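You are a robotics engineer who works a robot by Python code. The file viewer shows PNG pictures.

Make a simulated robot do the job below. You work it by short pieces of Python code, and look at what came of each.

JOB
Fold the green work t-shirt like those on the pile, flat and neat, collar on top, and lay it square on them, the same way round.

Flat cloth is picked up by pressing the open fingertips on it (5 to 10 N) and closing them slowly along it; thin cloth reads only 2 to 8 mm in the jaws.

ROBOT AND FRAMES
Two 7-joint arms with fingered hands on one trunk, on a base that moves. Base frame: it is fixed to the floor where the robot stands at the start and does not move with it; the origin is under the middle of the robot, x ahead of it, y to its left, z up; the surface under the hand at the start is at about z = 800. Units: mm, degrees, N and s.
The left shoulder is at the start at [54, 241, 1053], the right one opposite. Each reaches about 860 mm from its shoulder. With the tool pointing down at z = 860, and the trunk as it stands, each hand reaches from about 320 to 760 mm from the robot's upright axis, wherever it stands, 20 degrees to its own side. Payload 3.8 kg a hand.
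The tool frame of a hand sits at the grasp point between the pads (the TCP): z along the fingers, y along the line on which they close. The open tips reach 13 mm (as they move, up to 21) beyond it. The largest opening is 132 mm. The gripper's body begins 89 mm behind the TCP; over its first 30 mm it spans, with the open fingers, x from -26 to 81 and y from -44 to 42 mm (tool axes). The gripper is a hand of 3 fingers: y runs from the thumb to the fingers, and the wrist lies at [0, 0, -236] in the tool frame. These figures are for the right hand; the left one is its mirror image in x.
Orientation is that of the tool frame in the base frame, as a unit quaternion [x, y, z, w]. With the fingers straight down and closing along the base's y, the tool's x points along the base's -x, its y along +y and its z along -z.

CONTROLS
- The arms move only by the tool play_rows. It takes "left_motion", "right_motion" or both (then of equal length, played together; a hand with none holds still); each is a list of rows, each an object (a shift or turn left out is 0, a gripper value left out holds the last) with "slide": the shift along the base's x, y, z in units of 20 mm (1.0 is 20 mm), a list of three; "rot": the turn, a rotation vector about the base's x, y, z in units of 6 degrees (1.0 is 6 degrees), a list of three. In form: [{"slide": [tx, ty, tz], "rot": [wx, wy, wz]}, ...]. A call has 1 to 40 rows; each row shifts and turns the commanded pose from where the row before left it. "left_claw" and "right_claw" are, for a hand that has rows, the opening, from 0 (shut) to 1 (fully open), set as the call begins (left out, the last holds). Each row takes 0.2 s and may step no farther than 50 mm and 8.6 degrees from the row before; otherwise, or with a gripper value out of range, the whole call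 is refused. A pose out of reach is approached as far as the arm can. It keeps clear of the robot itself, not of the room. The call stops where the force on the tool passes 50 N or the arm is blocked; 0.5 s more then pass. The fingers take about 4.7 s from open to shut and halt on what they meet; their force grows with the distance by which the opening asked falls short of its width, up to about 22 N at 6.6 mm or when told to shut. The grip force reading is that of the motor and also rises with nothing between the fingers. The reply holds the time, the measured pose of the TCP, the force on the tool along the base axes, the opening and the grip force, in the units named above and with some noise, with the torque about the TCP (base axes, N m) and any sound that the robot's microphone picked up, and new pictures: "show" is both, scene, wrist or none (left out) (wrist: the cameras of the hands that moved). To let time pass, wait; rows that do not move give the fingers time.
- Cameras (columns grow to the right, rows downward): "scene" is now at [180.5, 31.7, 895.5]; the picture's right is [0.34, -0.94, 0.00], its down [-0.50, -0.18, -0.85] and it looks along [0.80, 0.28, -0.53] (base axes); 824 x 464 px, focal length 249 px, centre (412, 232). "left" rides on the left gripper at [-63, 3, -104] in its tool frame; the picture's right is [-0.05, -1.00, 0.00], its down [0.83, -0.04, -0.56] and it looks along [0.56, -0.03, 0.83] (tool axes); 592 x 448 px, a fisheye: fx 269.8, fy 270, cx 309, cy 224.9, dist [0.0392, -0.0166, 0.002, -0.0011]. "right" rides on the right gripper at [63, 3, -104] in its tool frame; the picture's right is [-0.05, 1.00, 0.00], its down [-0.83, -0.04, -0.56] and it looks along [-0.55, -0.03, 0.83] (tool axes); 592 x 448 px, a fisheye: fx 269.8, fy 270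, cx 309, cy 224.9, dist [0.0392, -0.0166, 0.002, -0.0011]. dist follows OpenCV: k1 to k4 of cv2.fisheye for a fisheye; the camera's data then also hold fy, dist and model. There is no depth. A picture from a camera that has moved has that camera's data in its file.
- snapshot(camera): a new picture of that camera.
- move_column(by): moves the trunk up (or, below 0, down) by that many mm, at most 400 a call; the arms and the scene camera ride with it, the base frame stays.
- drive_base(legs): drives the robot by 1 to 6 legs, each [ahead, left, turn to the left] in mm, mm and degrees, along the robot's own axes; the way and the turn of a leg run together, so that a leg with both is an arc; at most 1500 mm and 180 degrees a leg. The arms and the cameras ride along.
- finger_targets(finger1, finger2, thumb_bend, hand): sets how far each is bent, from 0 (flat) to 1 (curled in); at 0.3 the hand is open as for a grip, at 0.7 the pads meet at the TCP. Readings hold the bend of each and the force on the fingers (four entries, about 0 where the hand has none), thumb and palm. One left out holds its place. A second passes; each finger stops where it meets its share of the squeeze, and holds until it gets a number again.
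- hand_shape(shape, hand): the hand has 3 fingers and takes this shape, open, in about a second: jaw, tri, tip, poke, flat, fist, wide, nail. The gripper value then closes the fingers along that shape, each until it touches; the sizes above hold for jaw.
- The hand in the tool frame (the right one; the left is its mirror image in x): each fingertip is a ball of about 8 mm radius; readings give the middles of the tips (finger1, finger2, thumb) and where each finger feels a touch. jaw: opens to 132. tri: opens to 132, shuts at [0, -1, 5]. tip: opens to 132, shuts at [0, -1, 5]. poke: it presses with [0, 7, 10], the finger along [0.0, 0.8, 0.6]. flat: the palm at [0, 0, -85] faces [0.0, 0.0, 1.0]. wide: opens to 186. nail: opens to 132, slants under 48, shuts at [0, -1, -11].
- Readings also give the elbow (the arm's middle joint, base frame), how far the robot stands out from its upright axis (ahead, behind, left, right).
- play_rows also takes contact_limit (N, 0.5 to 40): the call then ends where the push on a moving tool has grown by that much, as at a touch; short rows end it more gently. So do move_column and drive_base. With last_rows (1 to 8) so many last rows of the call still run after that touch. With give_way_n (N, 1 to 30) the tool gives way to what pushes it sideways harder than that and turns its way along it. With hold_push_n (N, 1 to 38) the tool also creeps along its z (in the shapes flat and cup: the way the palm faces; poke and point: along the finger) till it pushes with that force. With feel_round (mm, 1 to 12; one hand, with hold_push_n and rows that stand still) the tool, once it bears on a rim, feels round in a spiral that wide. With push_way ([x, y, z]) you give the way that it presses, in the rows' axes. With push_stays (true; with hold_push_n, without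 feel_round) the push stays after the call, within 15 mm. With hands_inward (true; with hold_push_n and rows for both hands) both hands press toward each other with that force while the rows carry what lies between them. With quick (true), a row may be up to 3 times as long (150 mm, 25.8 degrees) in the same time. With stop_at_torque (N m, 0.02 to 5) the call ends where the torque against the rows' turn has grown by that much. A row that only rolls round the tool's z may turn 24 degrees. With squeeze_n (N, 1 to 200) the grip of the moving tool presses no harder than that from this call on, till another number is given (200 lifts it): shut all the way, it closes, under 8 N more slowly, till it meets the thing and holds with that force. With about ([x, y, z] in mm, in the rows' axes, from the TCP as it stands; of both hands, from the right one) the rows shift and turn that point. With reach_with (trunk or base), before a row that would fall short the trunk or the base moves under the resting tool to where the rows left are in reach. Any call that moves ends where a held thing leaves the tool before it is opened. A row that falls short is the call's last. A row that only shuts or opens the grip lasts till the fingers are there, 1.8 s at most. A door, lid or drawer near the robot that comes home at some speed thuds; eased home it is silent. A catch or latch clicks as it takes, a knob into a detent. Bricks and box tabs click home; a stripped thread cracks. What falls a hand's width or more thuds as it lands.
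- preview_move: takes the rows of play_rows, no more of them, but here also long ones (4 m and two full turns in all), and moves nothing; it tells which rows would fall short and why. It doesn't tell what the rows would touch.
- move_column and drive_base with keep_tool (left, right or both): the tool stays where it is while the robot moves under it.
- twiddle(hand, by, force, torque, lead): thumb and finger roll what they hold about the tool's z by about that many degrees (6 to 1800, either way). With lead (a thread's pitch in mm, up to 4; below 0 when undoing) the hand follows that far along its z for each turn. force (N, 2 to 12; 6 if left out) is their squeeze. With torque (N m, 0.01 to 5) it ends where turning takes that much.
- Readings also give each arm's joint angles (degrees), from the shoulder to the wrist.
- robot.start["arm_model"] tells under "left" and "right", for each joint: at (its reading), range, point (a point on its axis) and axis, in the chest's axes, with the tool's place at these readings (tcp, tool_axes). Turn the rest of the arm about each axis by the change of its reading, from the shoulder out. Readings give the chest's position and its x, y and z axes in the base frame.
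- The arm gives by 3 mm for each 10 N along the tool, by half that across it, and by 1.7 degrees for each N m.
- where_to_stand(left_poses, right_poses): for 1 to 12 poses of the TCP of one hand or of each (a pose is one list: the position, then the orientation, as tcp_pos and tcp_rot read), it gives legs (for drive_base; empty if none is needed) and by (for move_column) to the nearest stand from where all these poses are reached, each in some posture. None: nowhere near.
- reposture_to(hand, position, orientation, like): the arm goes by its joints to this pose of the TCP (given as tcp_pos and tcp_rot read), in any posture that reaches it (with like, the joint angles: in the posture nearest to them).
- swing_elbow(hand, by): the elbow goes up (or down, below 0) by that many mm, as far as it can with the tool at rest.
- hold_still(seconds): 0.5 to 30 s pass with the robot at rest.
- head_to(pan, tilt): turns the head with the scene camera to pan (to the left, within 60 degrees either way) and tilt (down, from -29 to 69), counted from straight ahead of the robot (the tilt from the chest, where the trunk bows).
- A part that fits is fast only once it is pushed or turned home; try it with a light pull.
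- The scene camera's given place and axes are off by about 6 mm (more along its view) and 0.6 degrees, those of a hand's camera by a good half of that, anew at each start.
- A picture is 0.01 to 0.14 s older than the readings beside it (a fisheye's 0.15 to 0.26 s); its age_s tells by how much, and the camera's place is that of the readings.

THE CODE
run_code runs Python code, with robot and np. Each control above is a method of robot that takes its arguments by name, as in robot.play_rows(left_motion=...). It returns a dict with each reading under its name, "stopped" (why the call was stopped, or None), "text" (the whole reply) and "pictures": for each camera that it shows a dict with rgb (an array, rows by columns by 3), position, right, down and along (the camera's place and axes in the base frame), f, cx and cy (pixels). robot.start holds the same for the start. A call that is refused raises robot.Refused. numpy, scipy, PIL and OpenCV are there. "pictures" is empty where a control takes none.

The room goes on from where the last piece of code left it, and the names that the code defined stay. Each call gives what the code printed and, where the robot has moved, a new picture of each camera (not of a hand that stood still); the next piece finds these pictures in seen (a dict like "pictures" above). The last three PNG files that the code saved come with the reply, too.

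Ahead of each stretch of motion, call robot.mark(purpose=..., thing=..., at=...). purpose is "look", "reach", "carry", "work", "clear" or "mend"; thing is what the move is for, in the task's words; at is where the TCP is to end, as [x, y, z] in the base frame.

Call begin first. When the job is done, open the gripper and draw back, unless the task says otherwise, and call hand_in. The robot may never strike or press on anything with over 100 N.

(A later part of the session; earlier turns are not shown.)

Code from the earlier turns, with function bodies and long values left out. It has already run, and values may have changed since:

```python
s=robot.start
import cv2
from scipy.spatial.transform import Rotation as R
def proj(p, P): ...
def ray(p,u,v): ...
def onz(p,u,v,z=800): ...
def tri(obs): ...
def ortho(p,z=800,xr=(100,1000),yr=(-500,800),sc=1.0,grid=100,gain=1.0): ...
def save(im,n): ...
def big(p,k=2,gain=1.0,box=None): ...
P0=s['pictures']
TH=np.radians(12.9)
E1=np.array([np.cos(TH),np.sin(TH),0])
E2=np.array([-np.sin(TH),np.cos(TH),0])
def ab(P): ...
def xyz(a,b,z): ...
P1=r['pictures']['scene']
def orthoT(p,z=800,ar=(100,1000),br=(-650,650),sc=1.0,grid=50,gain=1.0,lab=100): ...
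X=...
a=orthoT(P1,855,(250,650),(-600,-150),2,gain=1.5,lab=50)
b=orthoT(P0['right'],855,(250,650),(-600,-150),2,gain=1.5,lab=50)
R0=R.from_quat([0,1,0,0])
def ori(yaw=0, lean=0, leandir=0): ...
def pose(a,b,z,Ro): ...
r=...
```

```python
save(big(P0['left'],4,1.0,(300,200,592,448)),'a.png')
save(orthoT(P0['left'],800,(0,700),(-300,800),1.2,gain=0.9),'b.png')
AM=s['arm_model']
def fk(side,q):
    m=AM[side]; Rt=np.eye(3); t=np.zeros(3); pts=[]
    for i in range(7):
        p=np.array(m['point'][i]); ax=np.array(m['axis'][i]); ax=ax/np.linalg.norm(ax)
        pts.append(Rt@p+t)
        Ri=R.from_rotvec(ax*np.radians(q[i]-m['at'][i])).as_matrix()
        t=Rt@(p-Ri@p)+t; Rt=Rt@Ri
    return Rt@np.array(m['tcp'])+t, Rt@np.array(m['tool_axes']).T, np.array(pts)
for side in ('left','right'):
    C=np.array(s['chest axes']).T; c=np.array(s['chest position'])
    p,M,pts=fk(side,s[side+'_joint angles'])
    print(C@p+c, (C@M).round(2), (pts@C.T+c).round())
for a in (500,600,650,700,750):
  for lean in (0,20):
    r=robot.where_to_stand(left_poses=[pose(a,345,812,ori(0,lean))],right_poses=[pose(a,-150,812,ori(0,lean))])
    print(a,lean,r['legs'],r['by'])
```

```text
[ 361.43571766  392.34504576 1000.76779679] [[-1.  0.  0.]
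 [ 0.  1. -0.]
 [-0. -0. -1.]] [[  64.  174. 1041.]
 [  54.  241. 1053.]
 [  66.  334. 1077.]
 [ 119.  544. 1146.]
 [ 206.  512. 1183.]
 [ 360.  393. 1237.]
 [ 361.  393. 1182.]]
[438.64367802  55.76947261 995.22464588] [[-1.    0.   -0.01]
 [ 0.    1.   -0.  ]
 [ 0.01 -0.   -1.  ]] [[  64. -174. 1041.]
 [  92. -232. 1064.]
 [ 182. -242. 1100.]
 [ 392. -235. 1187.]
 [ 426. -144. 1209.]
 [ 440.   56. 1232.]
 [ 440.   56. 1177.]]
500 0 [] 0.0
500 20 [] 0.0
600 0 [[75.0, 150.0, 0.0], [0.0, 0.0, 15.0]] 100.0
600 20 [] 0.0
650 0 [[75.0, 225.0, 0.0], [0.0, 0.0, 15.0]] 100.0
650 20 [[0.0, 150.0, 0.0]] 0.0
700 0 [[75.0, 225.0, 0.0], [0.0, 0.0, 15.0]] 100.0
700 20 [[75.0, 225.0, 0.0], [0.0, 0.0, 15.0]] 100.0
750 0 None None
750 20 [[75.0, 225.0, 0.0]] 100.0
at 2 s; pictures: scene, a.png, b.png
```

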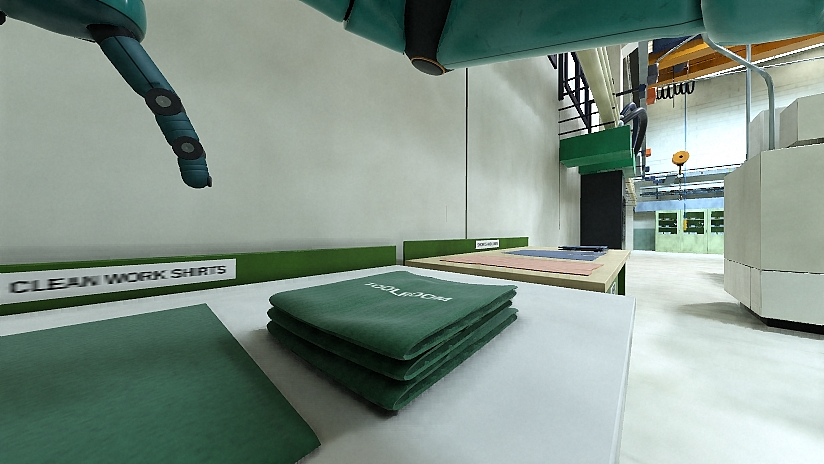

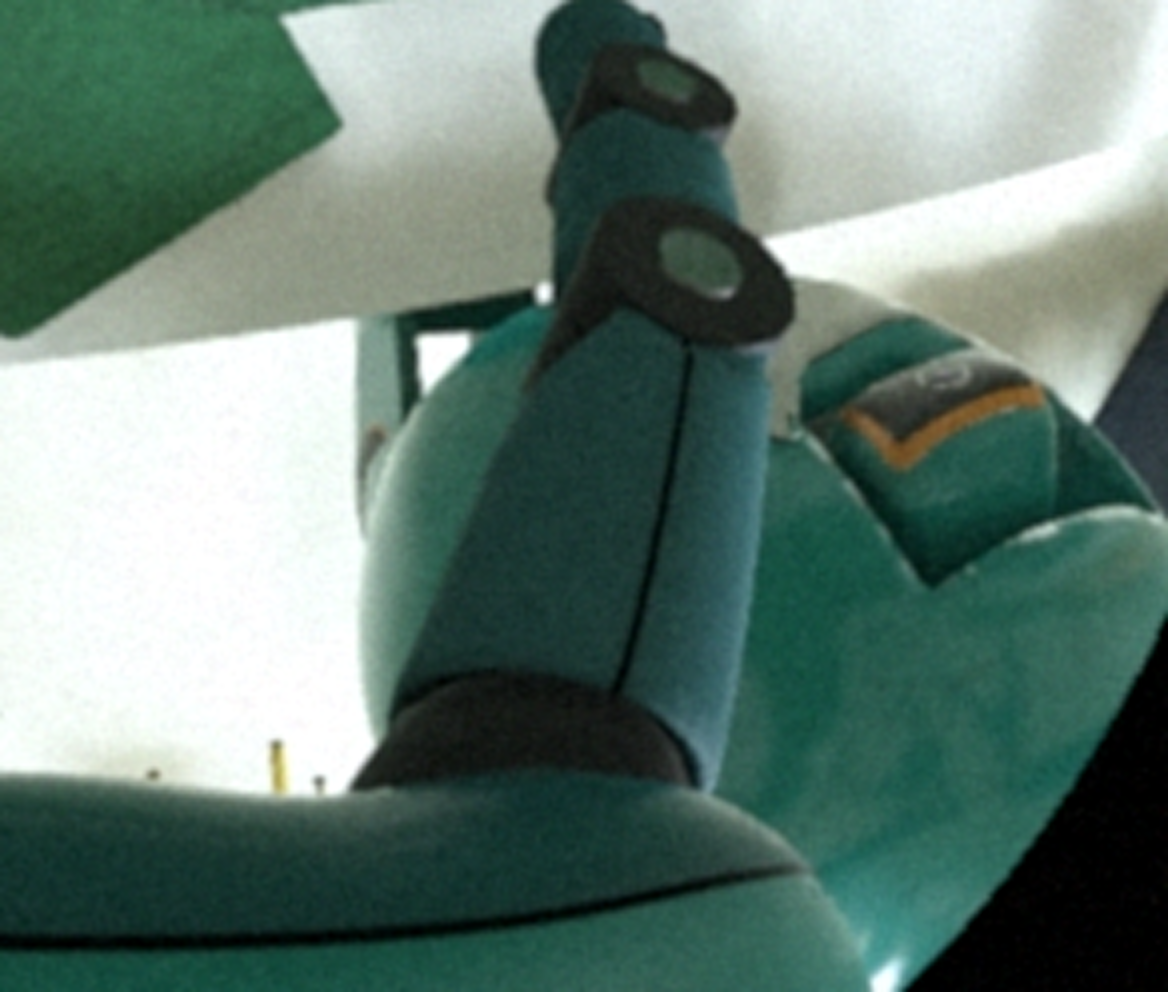

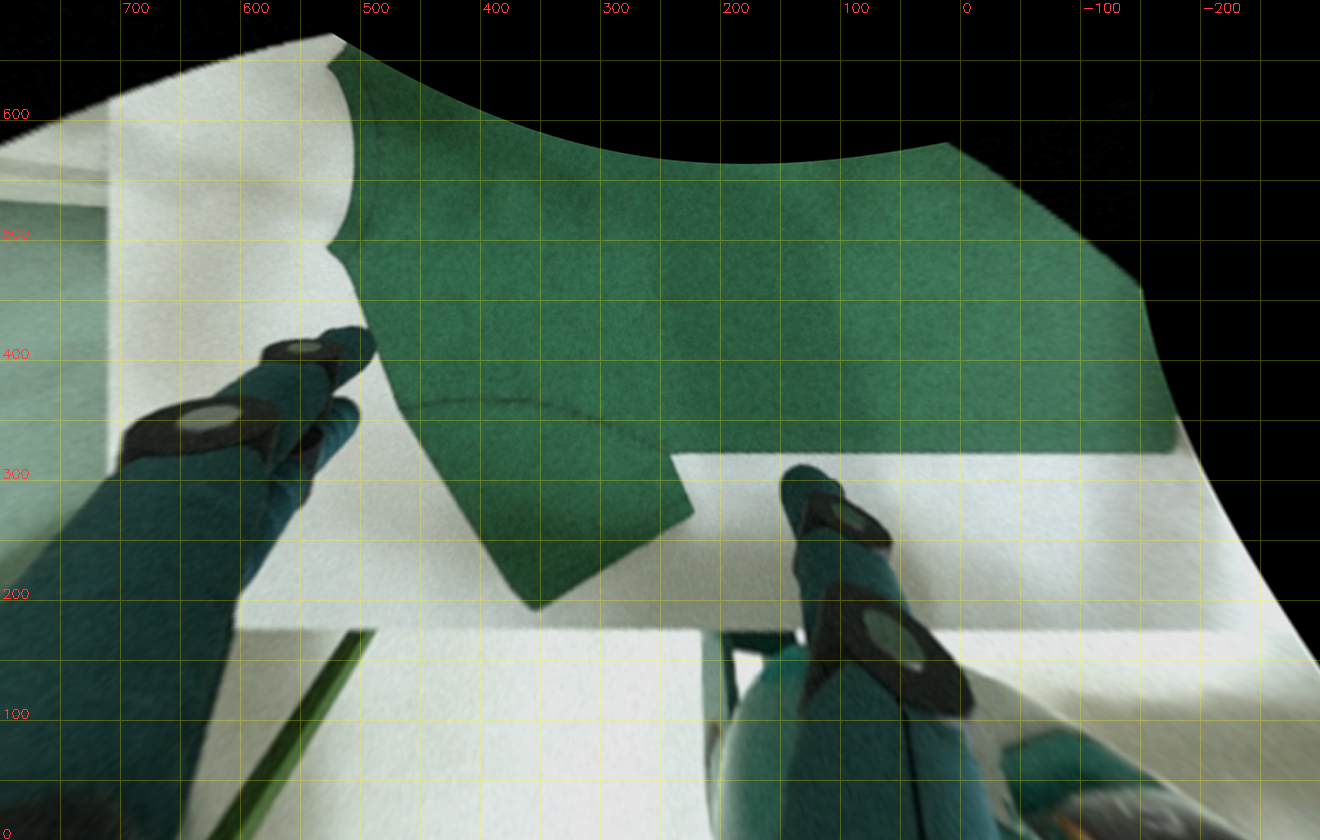

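```python
ST=dict(r=None)
def upd(r):
    if 'left_tcp_pos' in r: ST['r']=r
    return r
def show(r=None,sides=('left','right')):
    r=r or ST['r']
    print('t',r['t'],'stopped',r['stopped'])
    for h in sides:
        Ro=R.from_quat(r[h+'_tcp_rot']); zt=Ro.as_matrix()[:,2]; yt=Ro.as_matrix()[:,1]
        print(h,'ab',ab(r[h+'_tcp_pos']).round(1),'z',ab(zt).round(2),'y',ab(yt).round(2),'F',ab(r[h+'_ft_force']).round(1),'w',r[h+'_grip_width'],'g',r[h+'_gripper_force'],'\n   tips',r[h+'_fingertips'],'ff',r[h+'_finger forces'],'\n   q',r[h+'_joint angles'],'elb',ab(r[h+'_elbow']).round())
    x,y,hd=r['robot x, y, heading']
    print('base ab',ab([x,y,0])[:2].round(),hd,'chest',ab(r['chest position']).round(),r['chest axes'][0],r['trunk travel left (down, up)'])
def leg_to(a,b,hd=12.9):
    x,y,h=ST['r']['robot x, y, heading']; T=xyz(a,b,0)[:2]-[x,y]; dth=hd-h
    ang=np.radians(h+dth/2); c,s_=np.cos(ang),np.sin(ang)
    k=1/np.sinc(np.radians(dth)/2/np.pi)
    return [float((c*T[0]+s_*T[1])*k),float((-s_*T[0]+c*T[1])*k),float(dth)]
upd(s)
robot.mark(purpose='reach',thing='green work t-shirt',at=list(map(float,xyz(232,338,820))))
r=upd(robot.move_column(by=110)); show()
r=upd(robot.drive_base(legs=[leg_to(-120,105)])); show()
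r=upd(robot.head_to(pan=0,tilt=22))
```

```text
t 3.6 stopped None
left ab [ 441.1  301.4 1110. ] z [ 0. -0. -1.] y [0.22 0.97 0.  ] F [0.3 0.  0.1] w 131.9 g 0.1 
   tips [[-11.9, 73.5, 5.3], [12.4, 73.5, 5.1], [0.3, -75.4, 3.5]] ff [0.0, 0.1, 0.0, 0.0, 0.1, 0.0] 
   q [-6.7, 119.8, 33.9, 107.0, -59.4, 91.8, -60.6] elb [ 203.  482. 1321.]
right ab [ 441.   -43.6 1102.9] z [-0.01 -0.   -1.  ] y [ 0.22  0.98 -0.01] F [ 0.1 -0.3  0.3] w 131.9 g 0.0 
   tips [[11.4, 74.6, 4.2], [-11.8, 73.5, 4.4], [-0.2, -74.8, 4.0]] ff [0.0, 0.1, 0.1, 0.0, 0.0, 0.1] 
   q [108.7, 23.6, -53.8, 79.0, 93.8, -111.4, -9.8] elb [ 308. -287. 1232.]
base ab [-2.  1.] 0.2 chest [   2.   -0. 1166.] [0.9754, -0.0001, -0.2206] [-461.0, 20.0]
t 5.7 stopped None
left ab [ 243.8  498.7 1110.8] z [ 0. -0. -1.] y [ 0.  1. -0.] F [ 0.1  0.2 -0.1] w 131.9 g 0.0 
   tips [[-11.9, 73.5, 5.3], [12.4, 73.5, 5.1], [0.3, -75.4, 3.5]] ff [0.1, 0.0, 0.0, 0.1, 0.0, 0.1] 
   q [-6.8, 119.7, 34.0, 107.1, -59.5, 91.9, -60.5] elb [ -29.  623. 1321.]
right ab [ 320.2  161.8 1105. ] z [-0.   -0.01 -1.  ] y [ 0.    1.   -0.01] F [ 0.4  0.  -0.1] w 131.9 g 0.1 
   tips [[11.4, 74.6, 4.2], [-11.8, 73.5, 4.4], [-0.2, -74.8, 4.0]] ff [0.0, 0.0, 0.0, 0.0, 0.1, 0.1] 
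   q [108.9, 23.7, -53.8, 79.1, 93.8, -111.4, -9.8] elb [ 244. -104. 1233.]
base ab [-118.  108.] 12.7 chest [-118.  107. 1166.] [0.9514, 0.2159, -0.2194] [-461.0, 21.0]
at 7 s; pictures: scene, right, left
```

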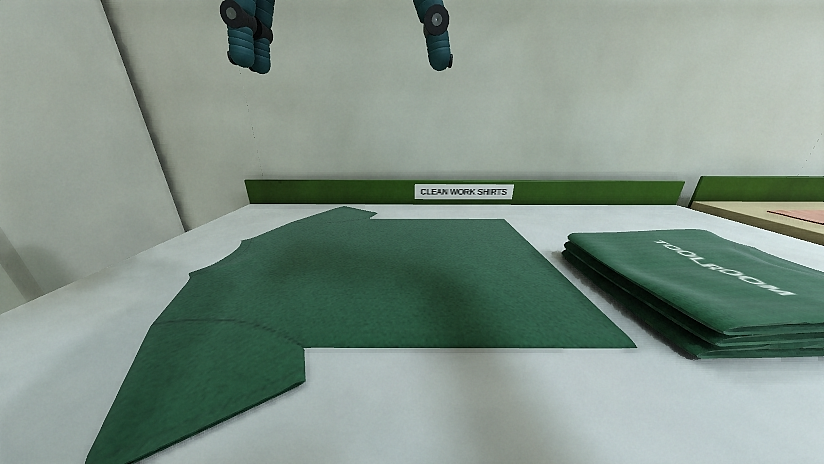

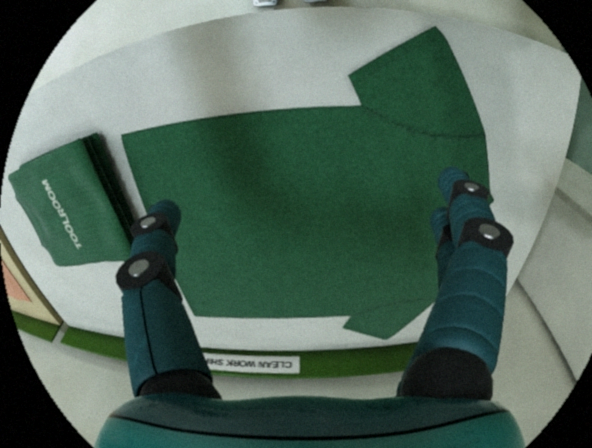

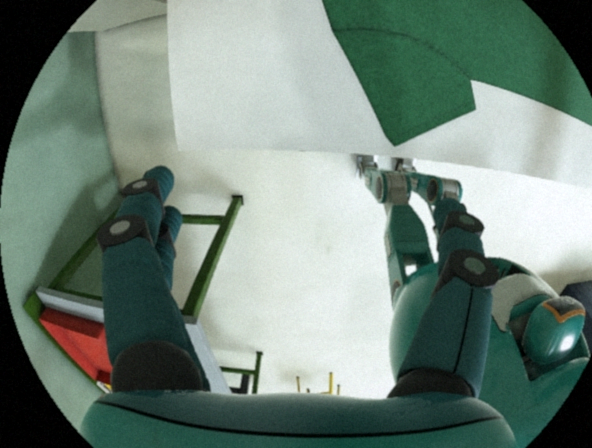

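```python
P2=dict(seen)
save(orthoT(P2['scene'],802,(150,1000),(-600,650),1.1,gain=1.3),'a.png')
save(orthoT(P2['right'],802,(150,1000),(-600,650),1.1,gain=1.4),'b.png')
from scipy.optimize import least_squares
def chest():
    r=ST['r']; return np.array(r['chest position']),np.array(r['chest axes']).T
def ik(side,P,Ro,q0,da=0,db=0,w=0.02):
    c,C=chest(); c=c+da*E1+db*E2
    Pt=C.T@(np.asarray(P)-c); Mt=C.T@Ro.as_matrix(); rg=np.array(AM[side]['range'])
    q0=np.clip(q0,rg[:,0]+1,rg[:,1]-1)
    def f(q):
        p,M,_=fk(side,q)
        return np.r_[p-Pt,R.from_matrix(M@Mt.T).as_rotvec()*300,w*(q-q0)]
    o=least_squares(f,q0,bounds=(rg[:,0],rg[:,1]))
    return o.x,np.linalg.norm(o.fun[:6])
def rows_between(p0,R0_,p1,R1_,n):
    d=(np.asarray(p1)-p0)/n; w=(R1_*R0_.inv()).as_rotvec(degrees=True)/n
    return [dict(slide=list(map(float,d/20)),rot=list(map(float,w/6))) for i in range(n)]
def cur(h):
    r=ST['r']; return np.array(r[h+'_tcp_pos']),R.from_quat(r[h+'_tcp_rot'])
def path_rows(h,poses,start=None):
    p,Ro=start or cur(h); rows=[]
    for P,Q in poses:
        rows+=rows_between(p,Ro,P,Q,1); p,Ro=np.asarray(P),Q
    return rows
L=[(xyz(232,338,900),ori()),(xyz(232,338,812),ori()),(xyz(160,338,850),ori()),(xyz(90,338,850),ori()),(xyz(200,338,950),ori()),(xyz(400,338,950),ori()),(xyz(480,338,830),ori()),(xyz(480,338,830),ori(0,20,180))]
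Rr=[(xyz(342,-130,900),ori()),(xyz(342,-130,812),ori()),(xyz(270,-130,850),ori()),(xyz(200,-130,850),ori()),(xyz(250,-130,880),ori()),(xyz(340,-130,880),ori()),(xyz(380,-130,830),ori(0,20,180)),(xyz(380,-130,830),ori(0,40,180))]
r=robot.preview_move(left_motion=path_rows('left',L),right_motion=path_rows('right',Rr));print(r['text'])
for h,LL in(('left',L),('right',Rr)):
    q=np.array(ST['r'][h+'_joint angles'])
    for P,Q in LL:
        q,e=ik(h,P,Q,q);print(h,ab(P).round(),q.round(),round(e,1))
```

```text
left hand would fall short: row 2, 4, 5, 6, 7, 8 (row 2: joint 1, 2 at its end (1 is at the shoulder); short by 32.0 mm and 0.0 degrees; the last pose is in reach with the trunk moved by -50.0 mm; with reach_with the robot looks for a place from which the rows are in reach)
left fingertips at the last pose, as now bent (base frame): [[386.0, 511.0, 821.0], [364.0, 506.0, 830.0], [408.0, 363.0, 826.0]]
right fingertips at the last pose, as now bent (base frame): [[371.0, 28.0, 834.0], [389.0, 32.0, 819.0], [414.0, -116.0, 827.0]]
left [232. 338. 900.] [-47. 147.  47. 124. -75.  49. -26.] 0.0
left [232. 338. 812.] [-66. 147.  53. 121. -92.  44. -19.] 19.0
left [160. 338. 850.] [-62. 143.  53. 136. -99.  50.  -6.] 0.0
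left [ 90. 338. 850.] [ -66.  142.   54.  144. -106.   52.    2.] 20.7
left [200. 338. 950.] [-55. 135.  66. 131. -77.  65. -22.] 0.0
left [400. 338. 950.] [-66. 147.  75.  92. -71.  67. -48.] 42.8
left [480. 338. 830.] [-66. 147.  59.  93. -70.  45. -52.] 133.9
left [480. 338. 830.] [-66. 147.  60.  88. -57.  58. -61.] 184.3
right [ 342. -130.  900.] [ 73.  65. -57. 106.  84. -91. -34.] 0.0
right [ 342. -130.  812.] [ 66.  61. -62. 102.  75. -83. -36.] 0.0
right [ 270. -130.  850.] [ 64.  69. -59. 121.  78. -85. -25.] 0.0
right [ 200. -130.  850.] [ 60.  75. -59. 135.  75. -84. -16.] 0.0
right [ 250. -130.  880.] [ 66.  73. -57. 126.  81. -87. -22.] 0.0
right [ 340. -130.  880.] [ 71.  64. -58. 106.  82. -89. -34.] 0.0
right [ 380. -130.  830.] [  76.   46.  -62.   67.   89. -100.  -55.] 0.0
right [ 380. -130.  830.] [  86.   21.  -71.   11.   91. -114.  -84.] 5.0
at 7 s; pictures: scene, a.png, b.png
```

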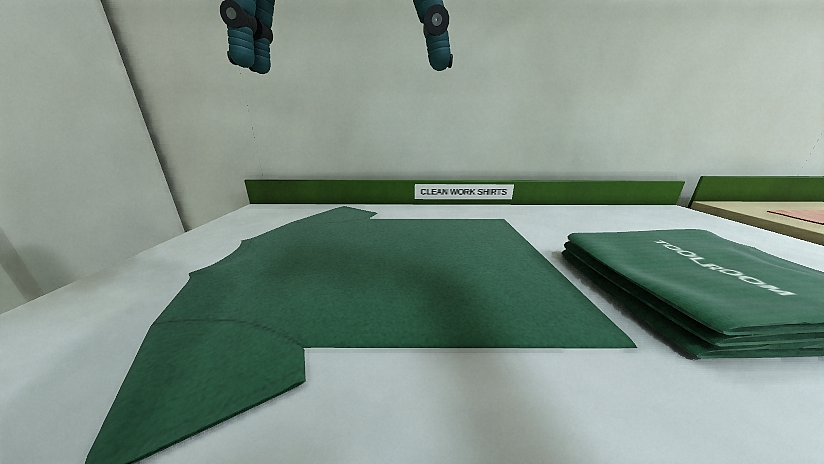

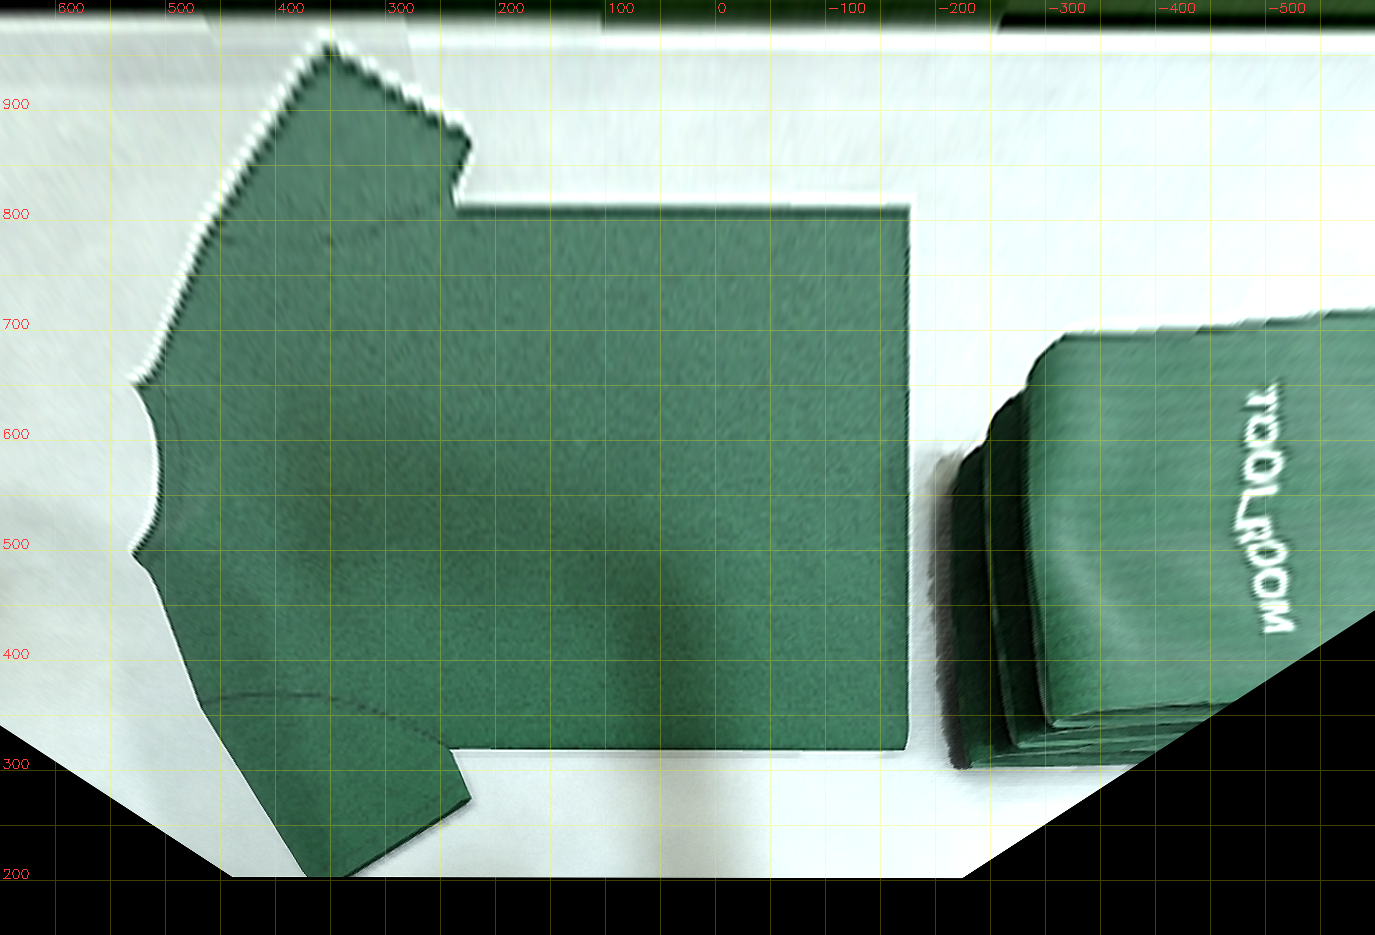

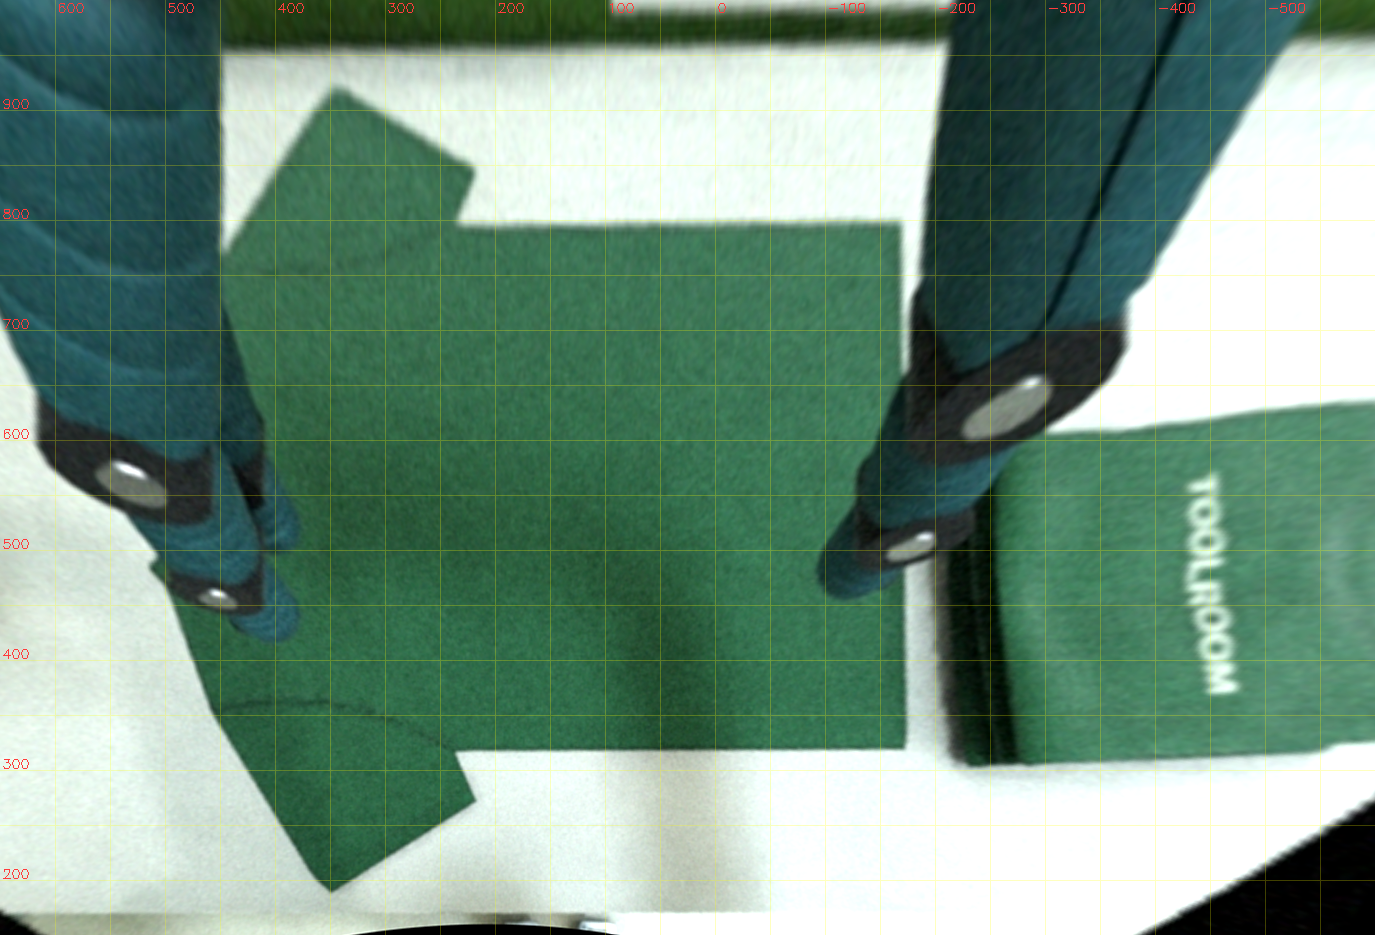

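```python
L=[(xyz(232,338,930),ori()),(xyz(232,338,812),ori()),(xyz(160,338,850),ori()),(xyz(82,338,860),ori()),(xyz(82,338,860),ori(0,10,180)),(xyz(170,338,950),ori()),(xyz(281,338,990),ori())]
for seed in ([70,65,57,106,-84,91,-34],[70,65,57,106,84,-91,140]):
    q=np.array(seed,float)
    for P,Q in L:
        q,e=ik('left',P,Q,q);c,C=chest();print(ab(P).round(),q.round(),round(e,1),ab(C@fk('left',q)[2][3]+c).round())
    for P,Q in [(xyz(281,338,990),ori()),(xyz(400,338,940),ori(0,20,180)),(xyz(482,338,830),ori(0,35,180))]:
        q,e=ik('left',P,Q,q,da=110);print(ab(P).round(),q.round(),round(e,1))
    for P,Q in [(xyz(752,338,812),ori(0,15,0)),(xyz(752,338,812),ori(0,0,0)),(xyz(550,338,990),ori(0,20,0)),(xyz(350,338,830),ori(0,20,0))]:
        q,e=ik('left',P,Q,q,da=240);print(ab(P).round(),q.round(),round(e,1))
    print()
for a in (700,742,780):
  for lean in (0,15):
    r=robot.where_to_stand(left_poses=[pose(a,338,812,ori(0,lean))],right_poses=[pose(a-110,-130,812,ori(0,0))])
    print(a,lean,r['legs'],r['by'])
```

```text
[232. 338. 930.] [  50.   58.  -25.  131. -100.  115.  -21.] 0.0 [ 108.  582. 1045.]
[232. 338. 812.] [  39.   56.  -36.  126. -118.  102.  -28.] 0.0 [  69.  584. 1002.]
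[160. 338. 850.] [  35.   61.  -31.  142. -113.  106.  -18.] 0.0 [  47.  605. 1015.]
[ 82. 338. 860.] [  27.   54.  -24.  144. -111.  115.  -19.] 52.9 [ 19. 591. 973.]
[ 82. 338. 860.] [  30.   56.  -26.  144. -102.  115.  -14.] 21.3 [ 30. 596. 987.]
[170. 338. 950.] [ 49.  62. -21. 143. -91. 115. -10.] 0.0 [  95.  599. 1061.]
[281. 338. 990.] [ 64.  61. -29. 120. -92. 115. -24.] 0.0 [ 144.  573. 1102.]
[281. 338. 990.] [ 58.  68. -23. 142. -81. 112.  -7.] 0.0
[400. 338. 940.] [ 69.  56. -43.  99. -85. 115. -33.] 0.0
[482. 338. 830.] [ 78.  33. -57.  41. -95. 114. -67.] 0.0
[752. 338. 812.] [  69.   43.  -52.   69. -120.   76.  -54.] 0.0
[752. 338. 812.] [  78.   33.  -51.   42. -113.   86.  -69.] 0.0
[550. 338. 990.] [  61.   67.  -31.  131. -108.  102.  -22.] 0.0
[350. 338. 830.] [   4.   22.  -12.  144. -164.  115.  -62.] 74.6

[232. 338. 930.] [  50.   58.  -25.  131.   80. -115.  159.] 0.0 [ 108.  582. 1045.]
[232. 338. 812.] [  39.   56.  -36.  126.   62. -102.  152.] 0.0 [  69.  584. 1002.]
[160. 338. 850.] [  35.   61.  -31.  142.   67. -106.  162.] 0.0 [  46.  605. 1015.]
[ 82. 338. 860.] [  27.   54.  -24.  144.   69. -115.  161.] 53.0 [ 19. 591. 973.]
[ 82. 338. 860.] [  30.   56.  -26.  144.   78. -115.  166.] 21.3 [ 30. 596. 987.]
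[170. 338. 950.] [  49.   62.  -21.  143.   89. -115.  170.] 0.0 [  95.  599. 1061.]
[281. 338. 990.] [  64.   61.  -29.  120.   88. -115.  156.] 0.0 [ 144.  573. 1102.]
[281. 338. 990.] [  60.   72.  -26.  142.  100. -108.  172.] 0.0
[400. 338. 940.] [  69.   56.  -43.   99.   95. -115.  147.] 0.0
[482. 338. 830.] [  78.   33.  -57.   41.   85. -114.  113.] 0.0
[752. 338. 812.] [ 69.  43. -52.  69.  60. -76. 127.] 0.0
[752. 338. 812.] [ 78.  33. -51.  42.  67. -86. 111.] 0.0
[550. 338. 990.] [  61.   67.  -31.  131.   72. -102.  158.] 0.0
[350. 338. 830.] [  -1.  -16.   -0.  144.  -18. -114.   75.] 73.3

700 0 [[225.0, 0.0, 0.0], [0.0, 0.0, -15.0]] 0.0
700 15 [[225.0, 0.0, 0.0]] 0.0
742 0 [[225.0, 0.0, 0.0], [0.0, 0.0, -15.0]] 0.0
742 15 [[225.0, 0.0, 0.0]] 0.0
780 0 None None
780 15 None None
at 7 s; pictures: scene
```

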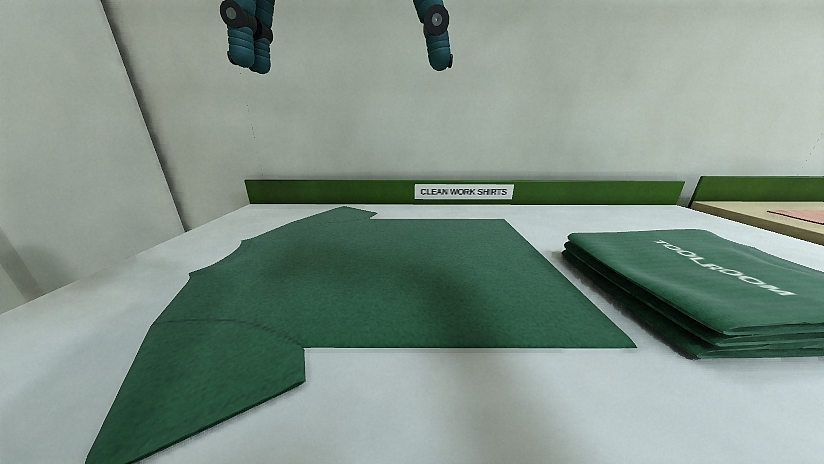

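```python
def smooth(n): 
    t=np.arange(1,n+1)/n; return t*t*(3-2*t)*0.5+t*0.5
def interp(p0,R0_,p1,R1_,ts):
    w=(R1_*R0_.inv()).as_rotvec()
    return [(np.asarray(p0)+(np.asarray(p1)-p0)*t,R.from_rotvec(w*t)*R0_) for t in ts]
def goto_rows(h,P,Q,n):
    p,Ro=cur(h); return path_rows(h,interp(p,Ro,P,Q,smooth(n)))
def L3(v): return [float(x) for x in v]
q,e=ik('left',xyz(240,334,980),ori(),np.array([62,74,-35,128,-95,100,-20.]));print(q.round(),e)
robot.mark(purpose='reach',thing='near sleeve and hem corner of the t-shirt',at=L3(xyz(240,334,820)))
r=upd(robot.reposture_to(hand='left',position=L3(xyz(240,334,980)),orientation=L3(ori().as_quat()),like=L3(q)));show()
r=upd(robot.play_rows(left_motion=goto_rows('left',xyz(240,334,840),ori(),14),right_motion=goto_rows('right',xyz(342,-126,840),ori(),14),left_claw=0.42,right_claw=0.42));show()
```

```text
[ 67.  69. -37. 129. -87. 105. -18.] 0.0015988712103174318
t 10.2 stopped None
left ab [240.1 333.5 979.7] z [-0.  0. -1.] y [-0.  1.  0.] F [-0.  -0.1 -0.1] w 131.9 g 0.0 
   tips [[-11.9, 73.5, 5.3], [12.4, 73.5, 5.1], [0.3, -75.4, 3.5]] ff [0.0, 0.0, 0.0, 0.0, 0.0, 0.0] 
   q [67.1, 69.5, -37.3, 128.9, -86.5, 105.1, -17.7] elb [ 126.  598. 1138.]
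right ab [ 319.8  162.1 1105.1] z [-0.   -0.01 -1.  ] y [ 0.    1.   -0.01] F [ 0.1 -0.1 -0.1] w 131.9 g 0.0 
   tips [[11.4, 74.6, 4.2], [-11.8, 73.5, 4.4], [-0.2, -74.8, 4.0]] ff [0.0, 0.0, 0.0, 0.0, 0.1, 0.0] 
   q [108.7, 23.5, -53.4, 79.1, 93.5, -111.7, -9.7] elb [ 244. -104. 1232.]
base ab [-118.  108.] 12.7 chest [-118.  108. 1166.] [0.9514, 0.216, -0.2196] [-461.0, 21.0]
t 13.4 stopped None
left ab [239.8 334.3 840.5] z [-0.   -0.01 -1.  ] y [ 0.    1.   -0.01] F [-0.  -0.1 -0.1] w 55.5 g 0.0 
   tips [[-12.1, 35.8, 4.8], [12.0, 35.6, 5.3], [0.3, -37.2, 3.4]] ff [0.0, 0.0, 0.0, 0.0, 0.0, 0.0] 
   q [54.8, 66.5, -51.0, 126.4, -107.1, 90.6, -22.0] elb [ 103.  601. 1082.]
right ab [ 342.2 -126.   840.5] z [-0.  0. -1.] y [-0.  1.  0.] F [-0.  -0.1  0.1] w 55.1 g 0.1 
   tips [[12.3, 35.0, 5.6], [-12.3, 34.9, 4.6], [0.4, -36.3, 3.1]] ff [0.0, 0.0, 0.0, 0.0, 0.0, 0.1] 
   q [75.2, 63.9, -70.2, 103.6, 81.8, -79.8, -34.0] elb [ 155. -353. 1134.]
base ab [-118.  108.] 12.7 chest [-119.  108. 1166.] [0.9519, 0.2161, -0.2172] [-461.0, 21.0]
at 13 s; pictures: scene, right, left
```

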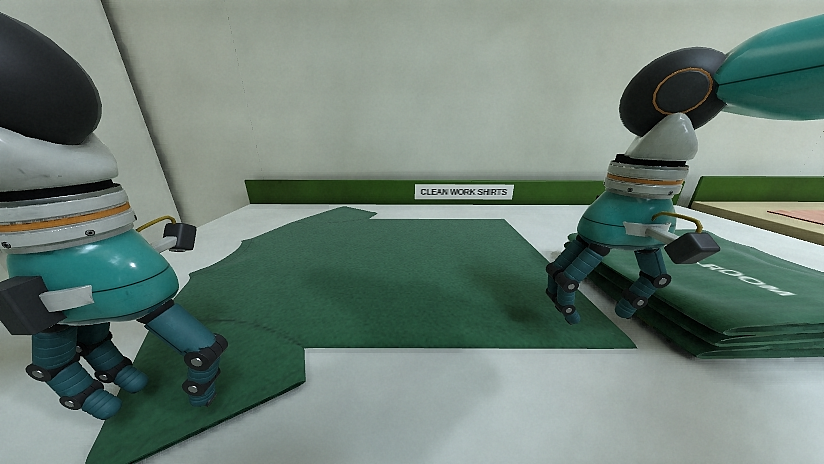

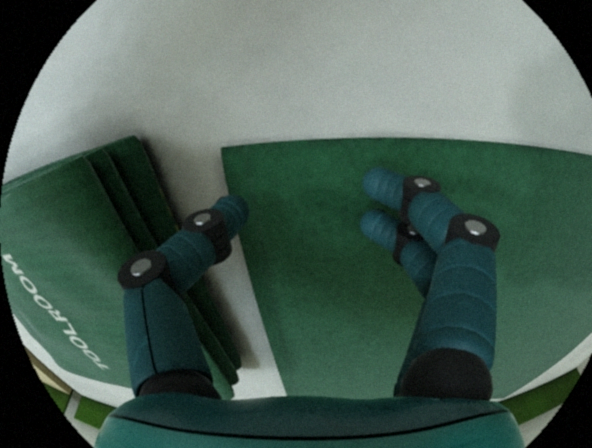

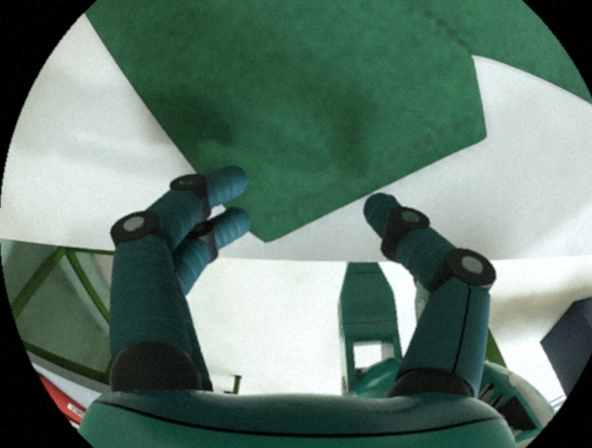

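```python
def tips(h,r=None):
    r=r or ST['r']; return np.array(r[h+'_tcp_pos'])+R.from_quat(r[h+'_tcp_rot']).apply(r[h+'_fingertips'])
def local(p,c,z=802,half=110,sc=4,gain=1.3,pts=()):
    ar=(int(c[0]-half),int(c[0]+half));br=(int(c[1]-half),int(c[1]+half))
    im=orthoT(p,z,ar,br,sc,grid=20,gain=gain,lab=20)
    for q in pts: cv2.circle(im,(int((br[1]-q[1])*sc),int((ar[1]-q[0])*sc)),int(8*sc),(255,0,0),1)
    return im
P3=dict(seen)
save(np.hstack([local(seen['left'],(260,334),pts=[ab(t) for t in tips('left')]),local(seen['right'],(360,-126),pts=[ab(t) for t in tips('right')])]),'a.png')
```

```text
at 13 s; pictures: a.png
```

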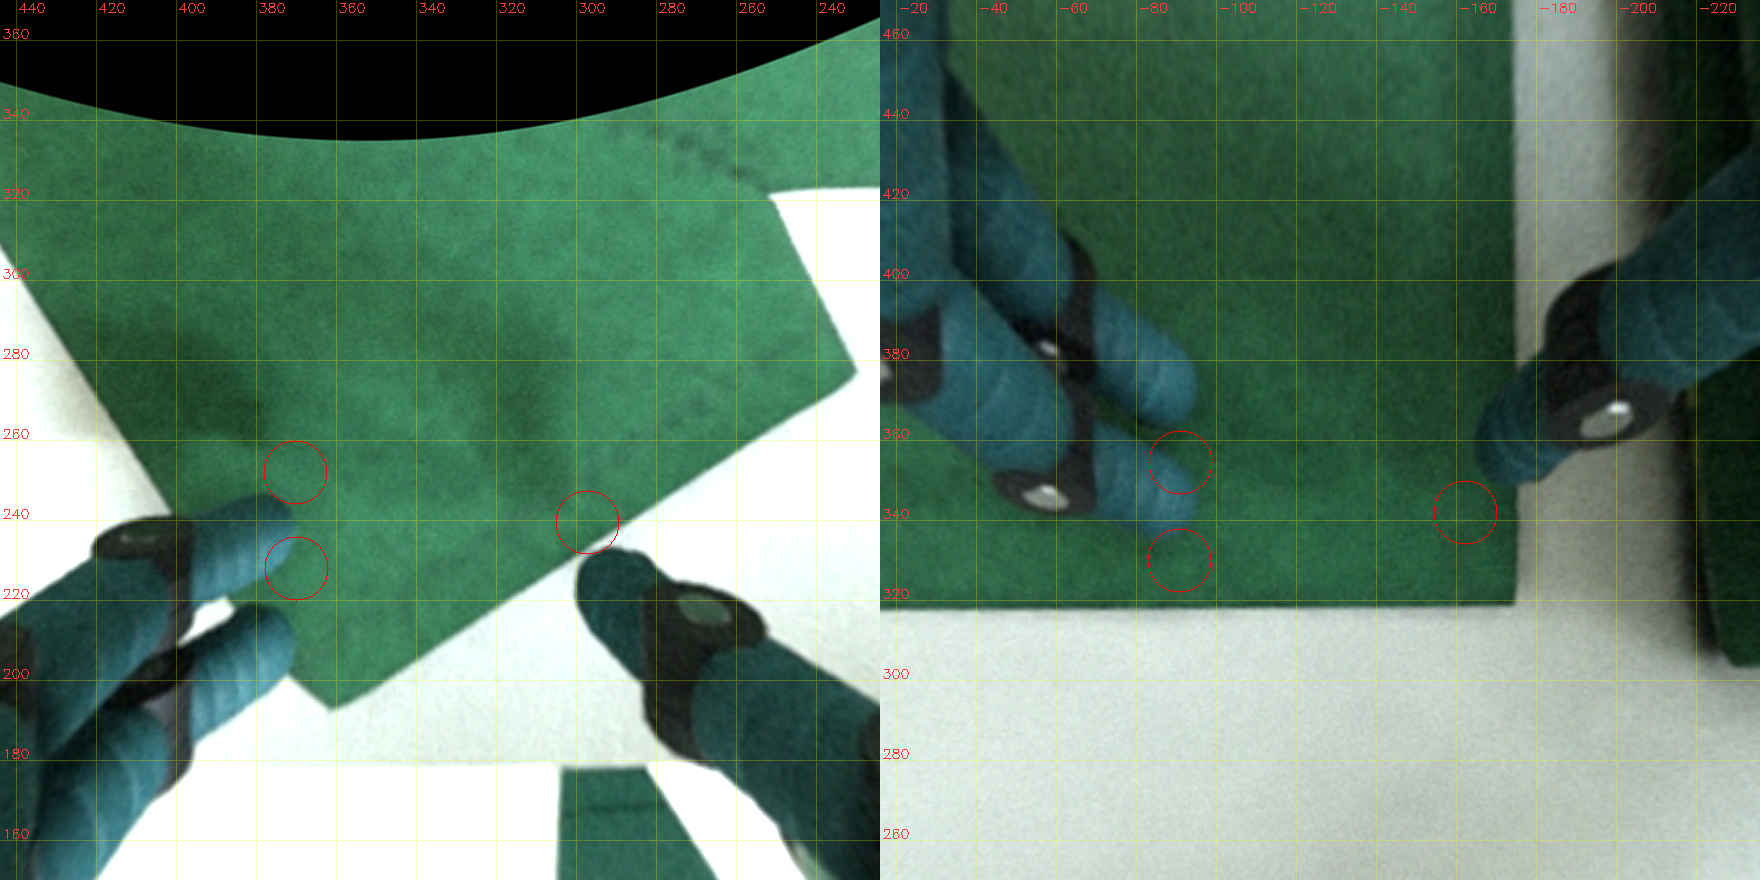

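```python
Z=dict(slide=[0,0,0],rot=[0,0,0])
def sl(da,db,dz=0): return dict(slide=L3(xyz(da,db,dz)/20),rot=[0,0,0])
G=ori(0,1.5,90)
r=upd(robot.play_rows(left_motion=goto_rows('left',xyz(240,344,819),G,5),right_motion=goto_rows('right',xyz(342,-126,819),G,5),contact_limit=5));show()
r=upd(robot.play_rows(left_motion=[Z]*6,right_motion=[Z]*6,hold_push_n=7));show()
```

```text
t 14.8 stopped None
left ab [239.8 343.6 819.1] z [ 0.    0.03 -1.  ] y [0.   1.   0.03] F [-0.1 -0.3  0.1] w 55.5 g 0.1 
   tips [[-12.1, 35.8, 4.8], [12.0, 35.6, 5.3], [0.3, -37.2, 3.4]] ff [0.0, 0.0, 0.2, 0.1, 0.0, 0.1] 
   q [53.3, 65.9, -53.1, 125.2, -111.0, 89.9, -22.5] elb [ 100.  601. 1073.]
right ab [ 342.  -126.2  818.5] z [-0.    0.03 -1.  ] y [-0.    1.    0.03] F [ 0.1 -0.1  0.3] w 55.1 g 0.0 
   tips [[12.3, 35.0, 5.6], [-12.3, 34.9, 4.6], [0.4, -36.3, 3.1]] ff [0.0, 0.0, 0.0, 0.0, 0.1, 0.0] 
   q [72.7, 63.2, -70.5, 102.2, 80.6, -76.8, -35.2] elb [ 153. -353. 1122.]
base ab [-118.  108.] 12.7 chest [-119.  108. 1166.] [0.9519, 0.2161, -0.2173] [-461.0, 21.0]
t 16.5 stopped None
left ab [239.9 343.5 816.5] z [ 0.01  0.02 -1.  ] y [0.   1.   0.02] F [-0.4 -0.   8. ] w 55.5 g 0.1 
   tips [[-12.1, 35.8, 4.8], [12.0, 35.6, 5.3], [0.3, -37.2, 3.4]] ff [0.0, 0.0, 0.0, 0.1, 0.0, 0.1] 
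   q [52.8, 65.9, -53.1, 124.9, -111.3, 89.1, -23.0] elb [  98.  601. 1072.]
right ab [ 342.2 -125.6  809.5] z [ 0.    0.02 -1.  ] y [-0.    1.    0.02] F [-0.5 -0.5  8.6] w 55.1 g 0.0 
   tips [[12.3, 35.0, 5.6], [-12.3, 34.9, 4.6], [-0.5, -37.3, 4.5]] ff [0.0, 0.0, 0.1, 0.1, 0.1, 0.0] 
   q [72.1, 62.3, -71.0, 101.4, 79.4, -76.3, -35.1] elb [ 153. -351. 1117.]
base ab [-118.  108.] 12.7 chest [-120.  108. 1166.] [0.9521, 0.2161, -0.2162] [-461.0, 21.0]
at 17 s; pictures: scene, right, left
```

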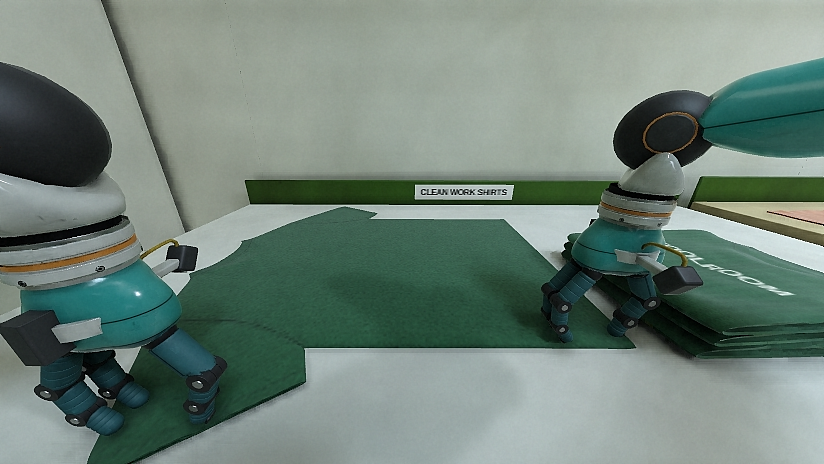

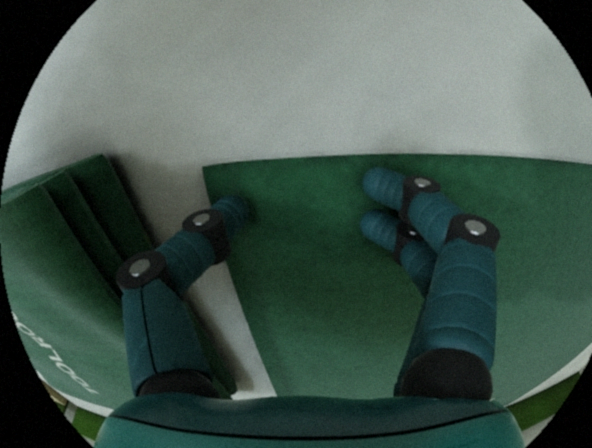

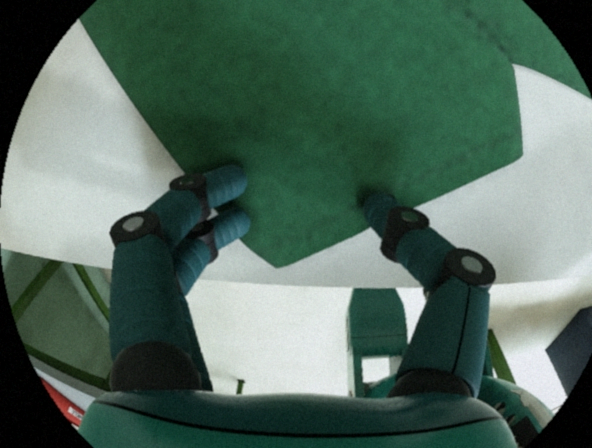

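```python
r=upd(robot.play_rows(left_motion=[Z]*13,right_motion=[sl(0,2.2)]*10+[Z]*3,left_claw=0,right_claw=0,hold_push_n=7));show()
```

```text
t 19.6 stopped None
left ab [240.9 343.4 817.2] z [ 0.01  0.03 -1.  ] y [0.   1.   0.03] F [ 0.8 -0.8  5.5] w 0.0 g 22.0 
   tips [[-11.9, 4.8, 6.2], [12.0, 3.6, 6.2], [-0.4, -13.4, 3.4]] ff [0.0, 0.0, 0.0, 0.1, 0.1, 0.1] 
   q [53.1, 65.8, -53.2, 125.0, -111.4, 89.5, -22.7] elb [  99.  600. 1072.]
right ab [ 341.8 -103.4  810.8] z [ 0.    0.03 -1.  ] y [-0.    1.    0.03] F [-0.1  0.1  5.2] w 0.0 g 21.9 
   tips [[12.1, 7.4, 4.8], [-12.7, 5.0, 5.0], [0.3, -12.7, 4.2]] ff [0.0, 0.0, 0.0, 0.1, 0.1, 0.1] 
   q [72.9, 59.8, -70.9, 101.6, 78.8, -77.2, -32.5] elb [ 163. -340. 1112.]
base ab [-118.  108.] 12.7 chest [-119.  108. 1166.] [0.9519, 0.216, -0.2172] [-461.0, 21.0]
at 20 s; pictures: scene, right, left
```

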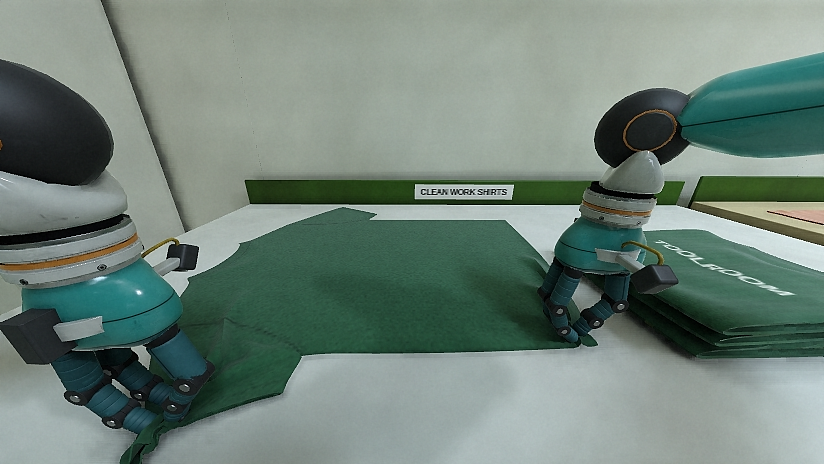

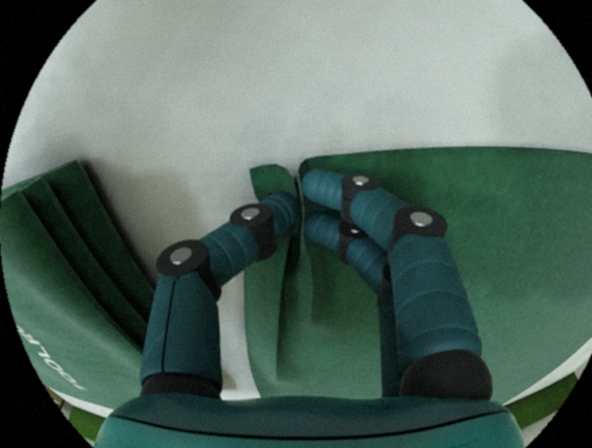

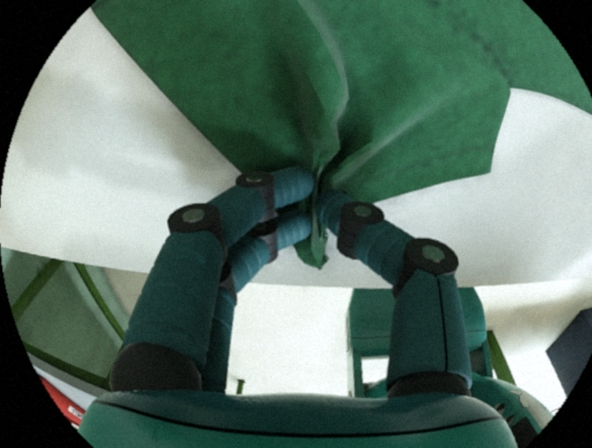

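```python
def pp(name='a.png',z=802,ar=(100,1000),br=(-400,650),sc=1.3,cam='scene',gain=1.5):
    save(orthoT(seen[cam] if isinstance(cam,str) else cam,z,ar,br,sc,gain=gain),name)
robot.mark(purpose='carry',thing='green work t-shirt, drawn nearer',at=L3(xyz(170,344,850)))
Lp=[(xyz(240-da,344,817+dz),G) for da,dz in[(0,8),(2,16),(8,24),(18,30),(30,33),(42,33),(54,33),(64,33),(70,33)]]
Rp=[(xyz(342-da,-104,811+dz*0.8),G) for da,dz in[(0,8),(2,16),(8,24),(18,30),(30,33),(42,33),(54,33),(64,33),(70,33)]]
lm,rm=path_rows('left',Lp),path_rows('right',Rp)
print(robot.preview_move(left_motion=lm,right_motion=rm)['text'])
r=upd(robot.play_rows(left_motion=lm,right_motion=rm,show='scene'));show()
pp(cam=r['pictures']['scene'])
```

```text
every row is in reach
left fingertips at the last pose, as now bent (base frame): [[99.0, 381.0, 841.0], [76.0, 375.0, 841.0], [91.0, 361.0, 843.0]]
right fingertips at the last pose, as now bent (base frame): [[276.0, -37.0, 830.0], [299.0, -33.0, 829.0], [291.0, -53.0, 829.0]]
t 22.0 stopped None
left ab [169.2 344.1 847.9] z [-0.    0.03 -1.  ] y [0.   1.   0.03] F [ 0.3 -0.2 -0.1] w 0.0 g 21.5 
   tips [[-11.9, 4.8, 6.2], [12.0, 3.6, 6.2], [-0.4, -13.4, 3.4]] ff [0.0, 0.0, 0.0, 0.1, 0.1, 0.0] 
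   q [50.2, 72.0, -50.5, 140.9, -108.8, 91.9, -12.9] elb [  76.  622. 1092.]
right ab [ 272.2 -104.2  835. ] z [ 0.    0.03 -1.  ] y [0.01 1.   0.03] F [0.2 0.4 0. ] w 0.0 g 22.2 
   tips [[12.1, 7.4, 4.8], [-12.7, 5.0, 5.0], [0.2, -10.8, 4.9]] ff [0.0, 0.0, 0.0, 0.0, 0.0, 0.0] 
   q [70.7, 67.4, -69.2, 119.5, 77.7, -78.7, -21.7] elb [ 136. -371. 1128.]
base ab [-118.  108.] 12.7 chest [-119.  108. 1166.] [0.9519, 0.216, -0.2174] [-461.0, 21.0]
at 22 s; pictures: scene, right, left, a.png
```

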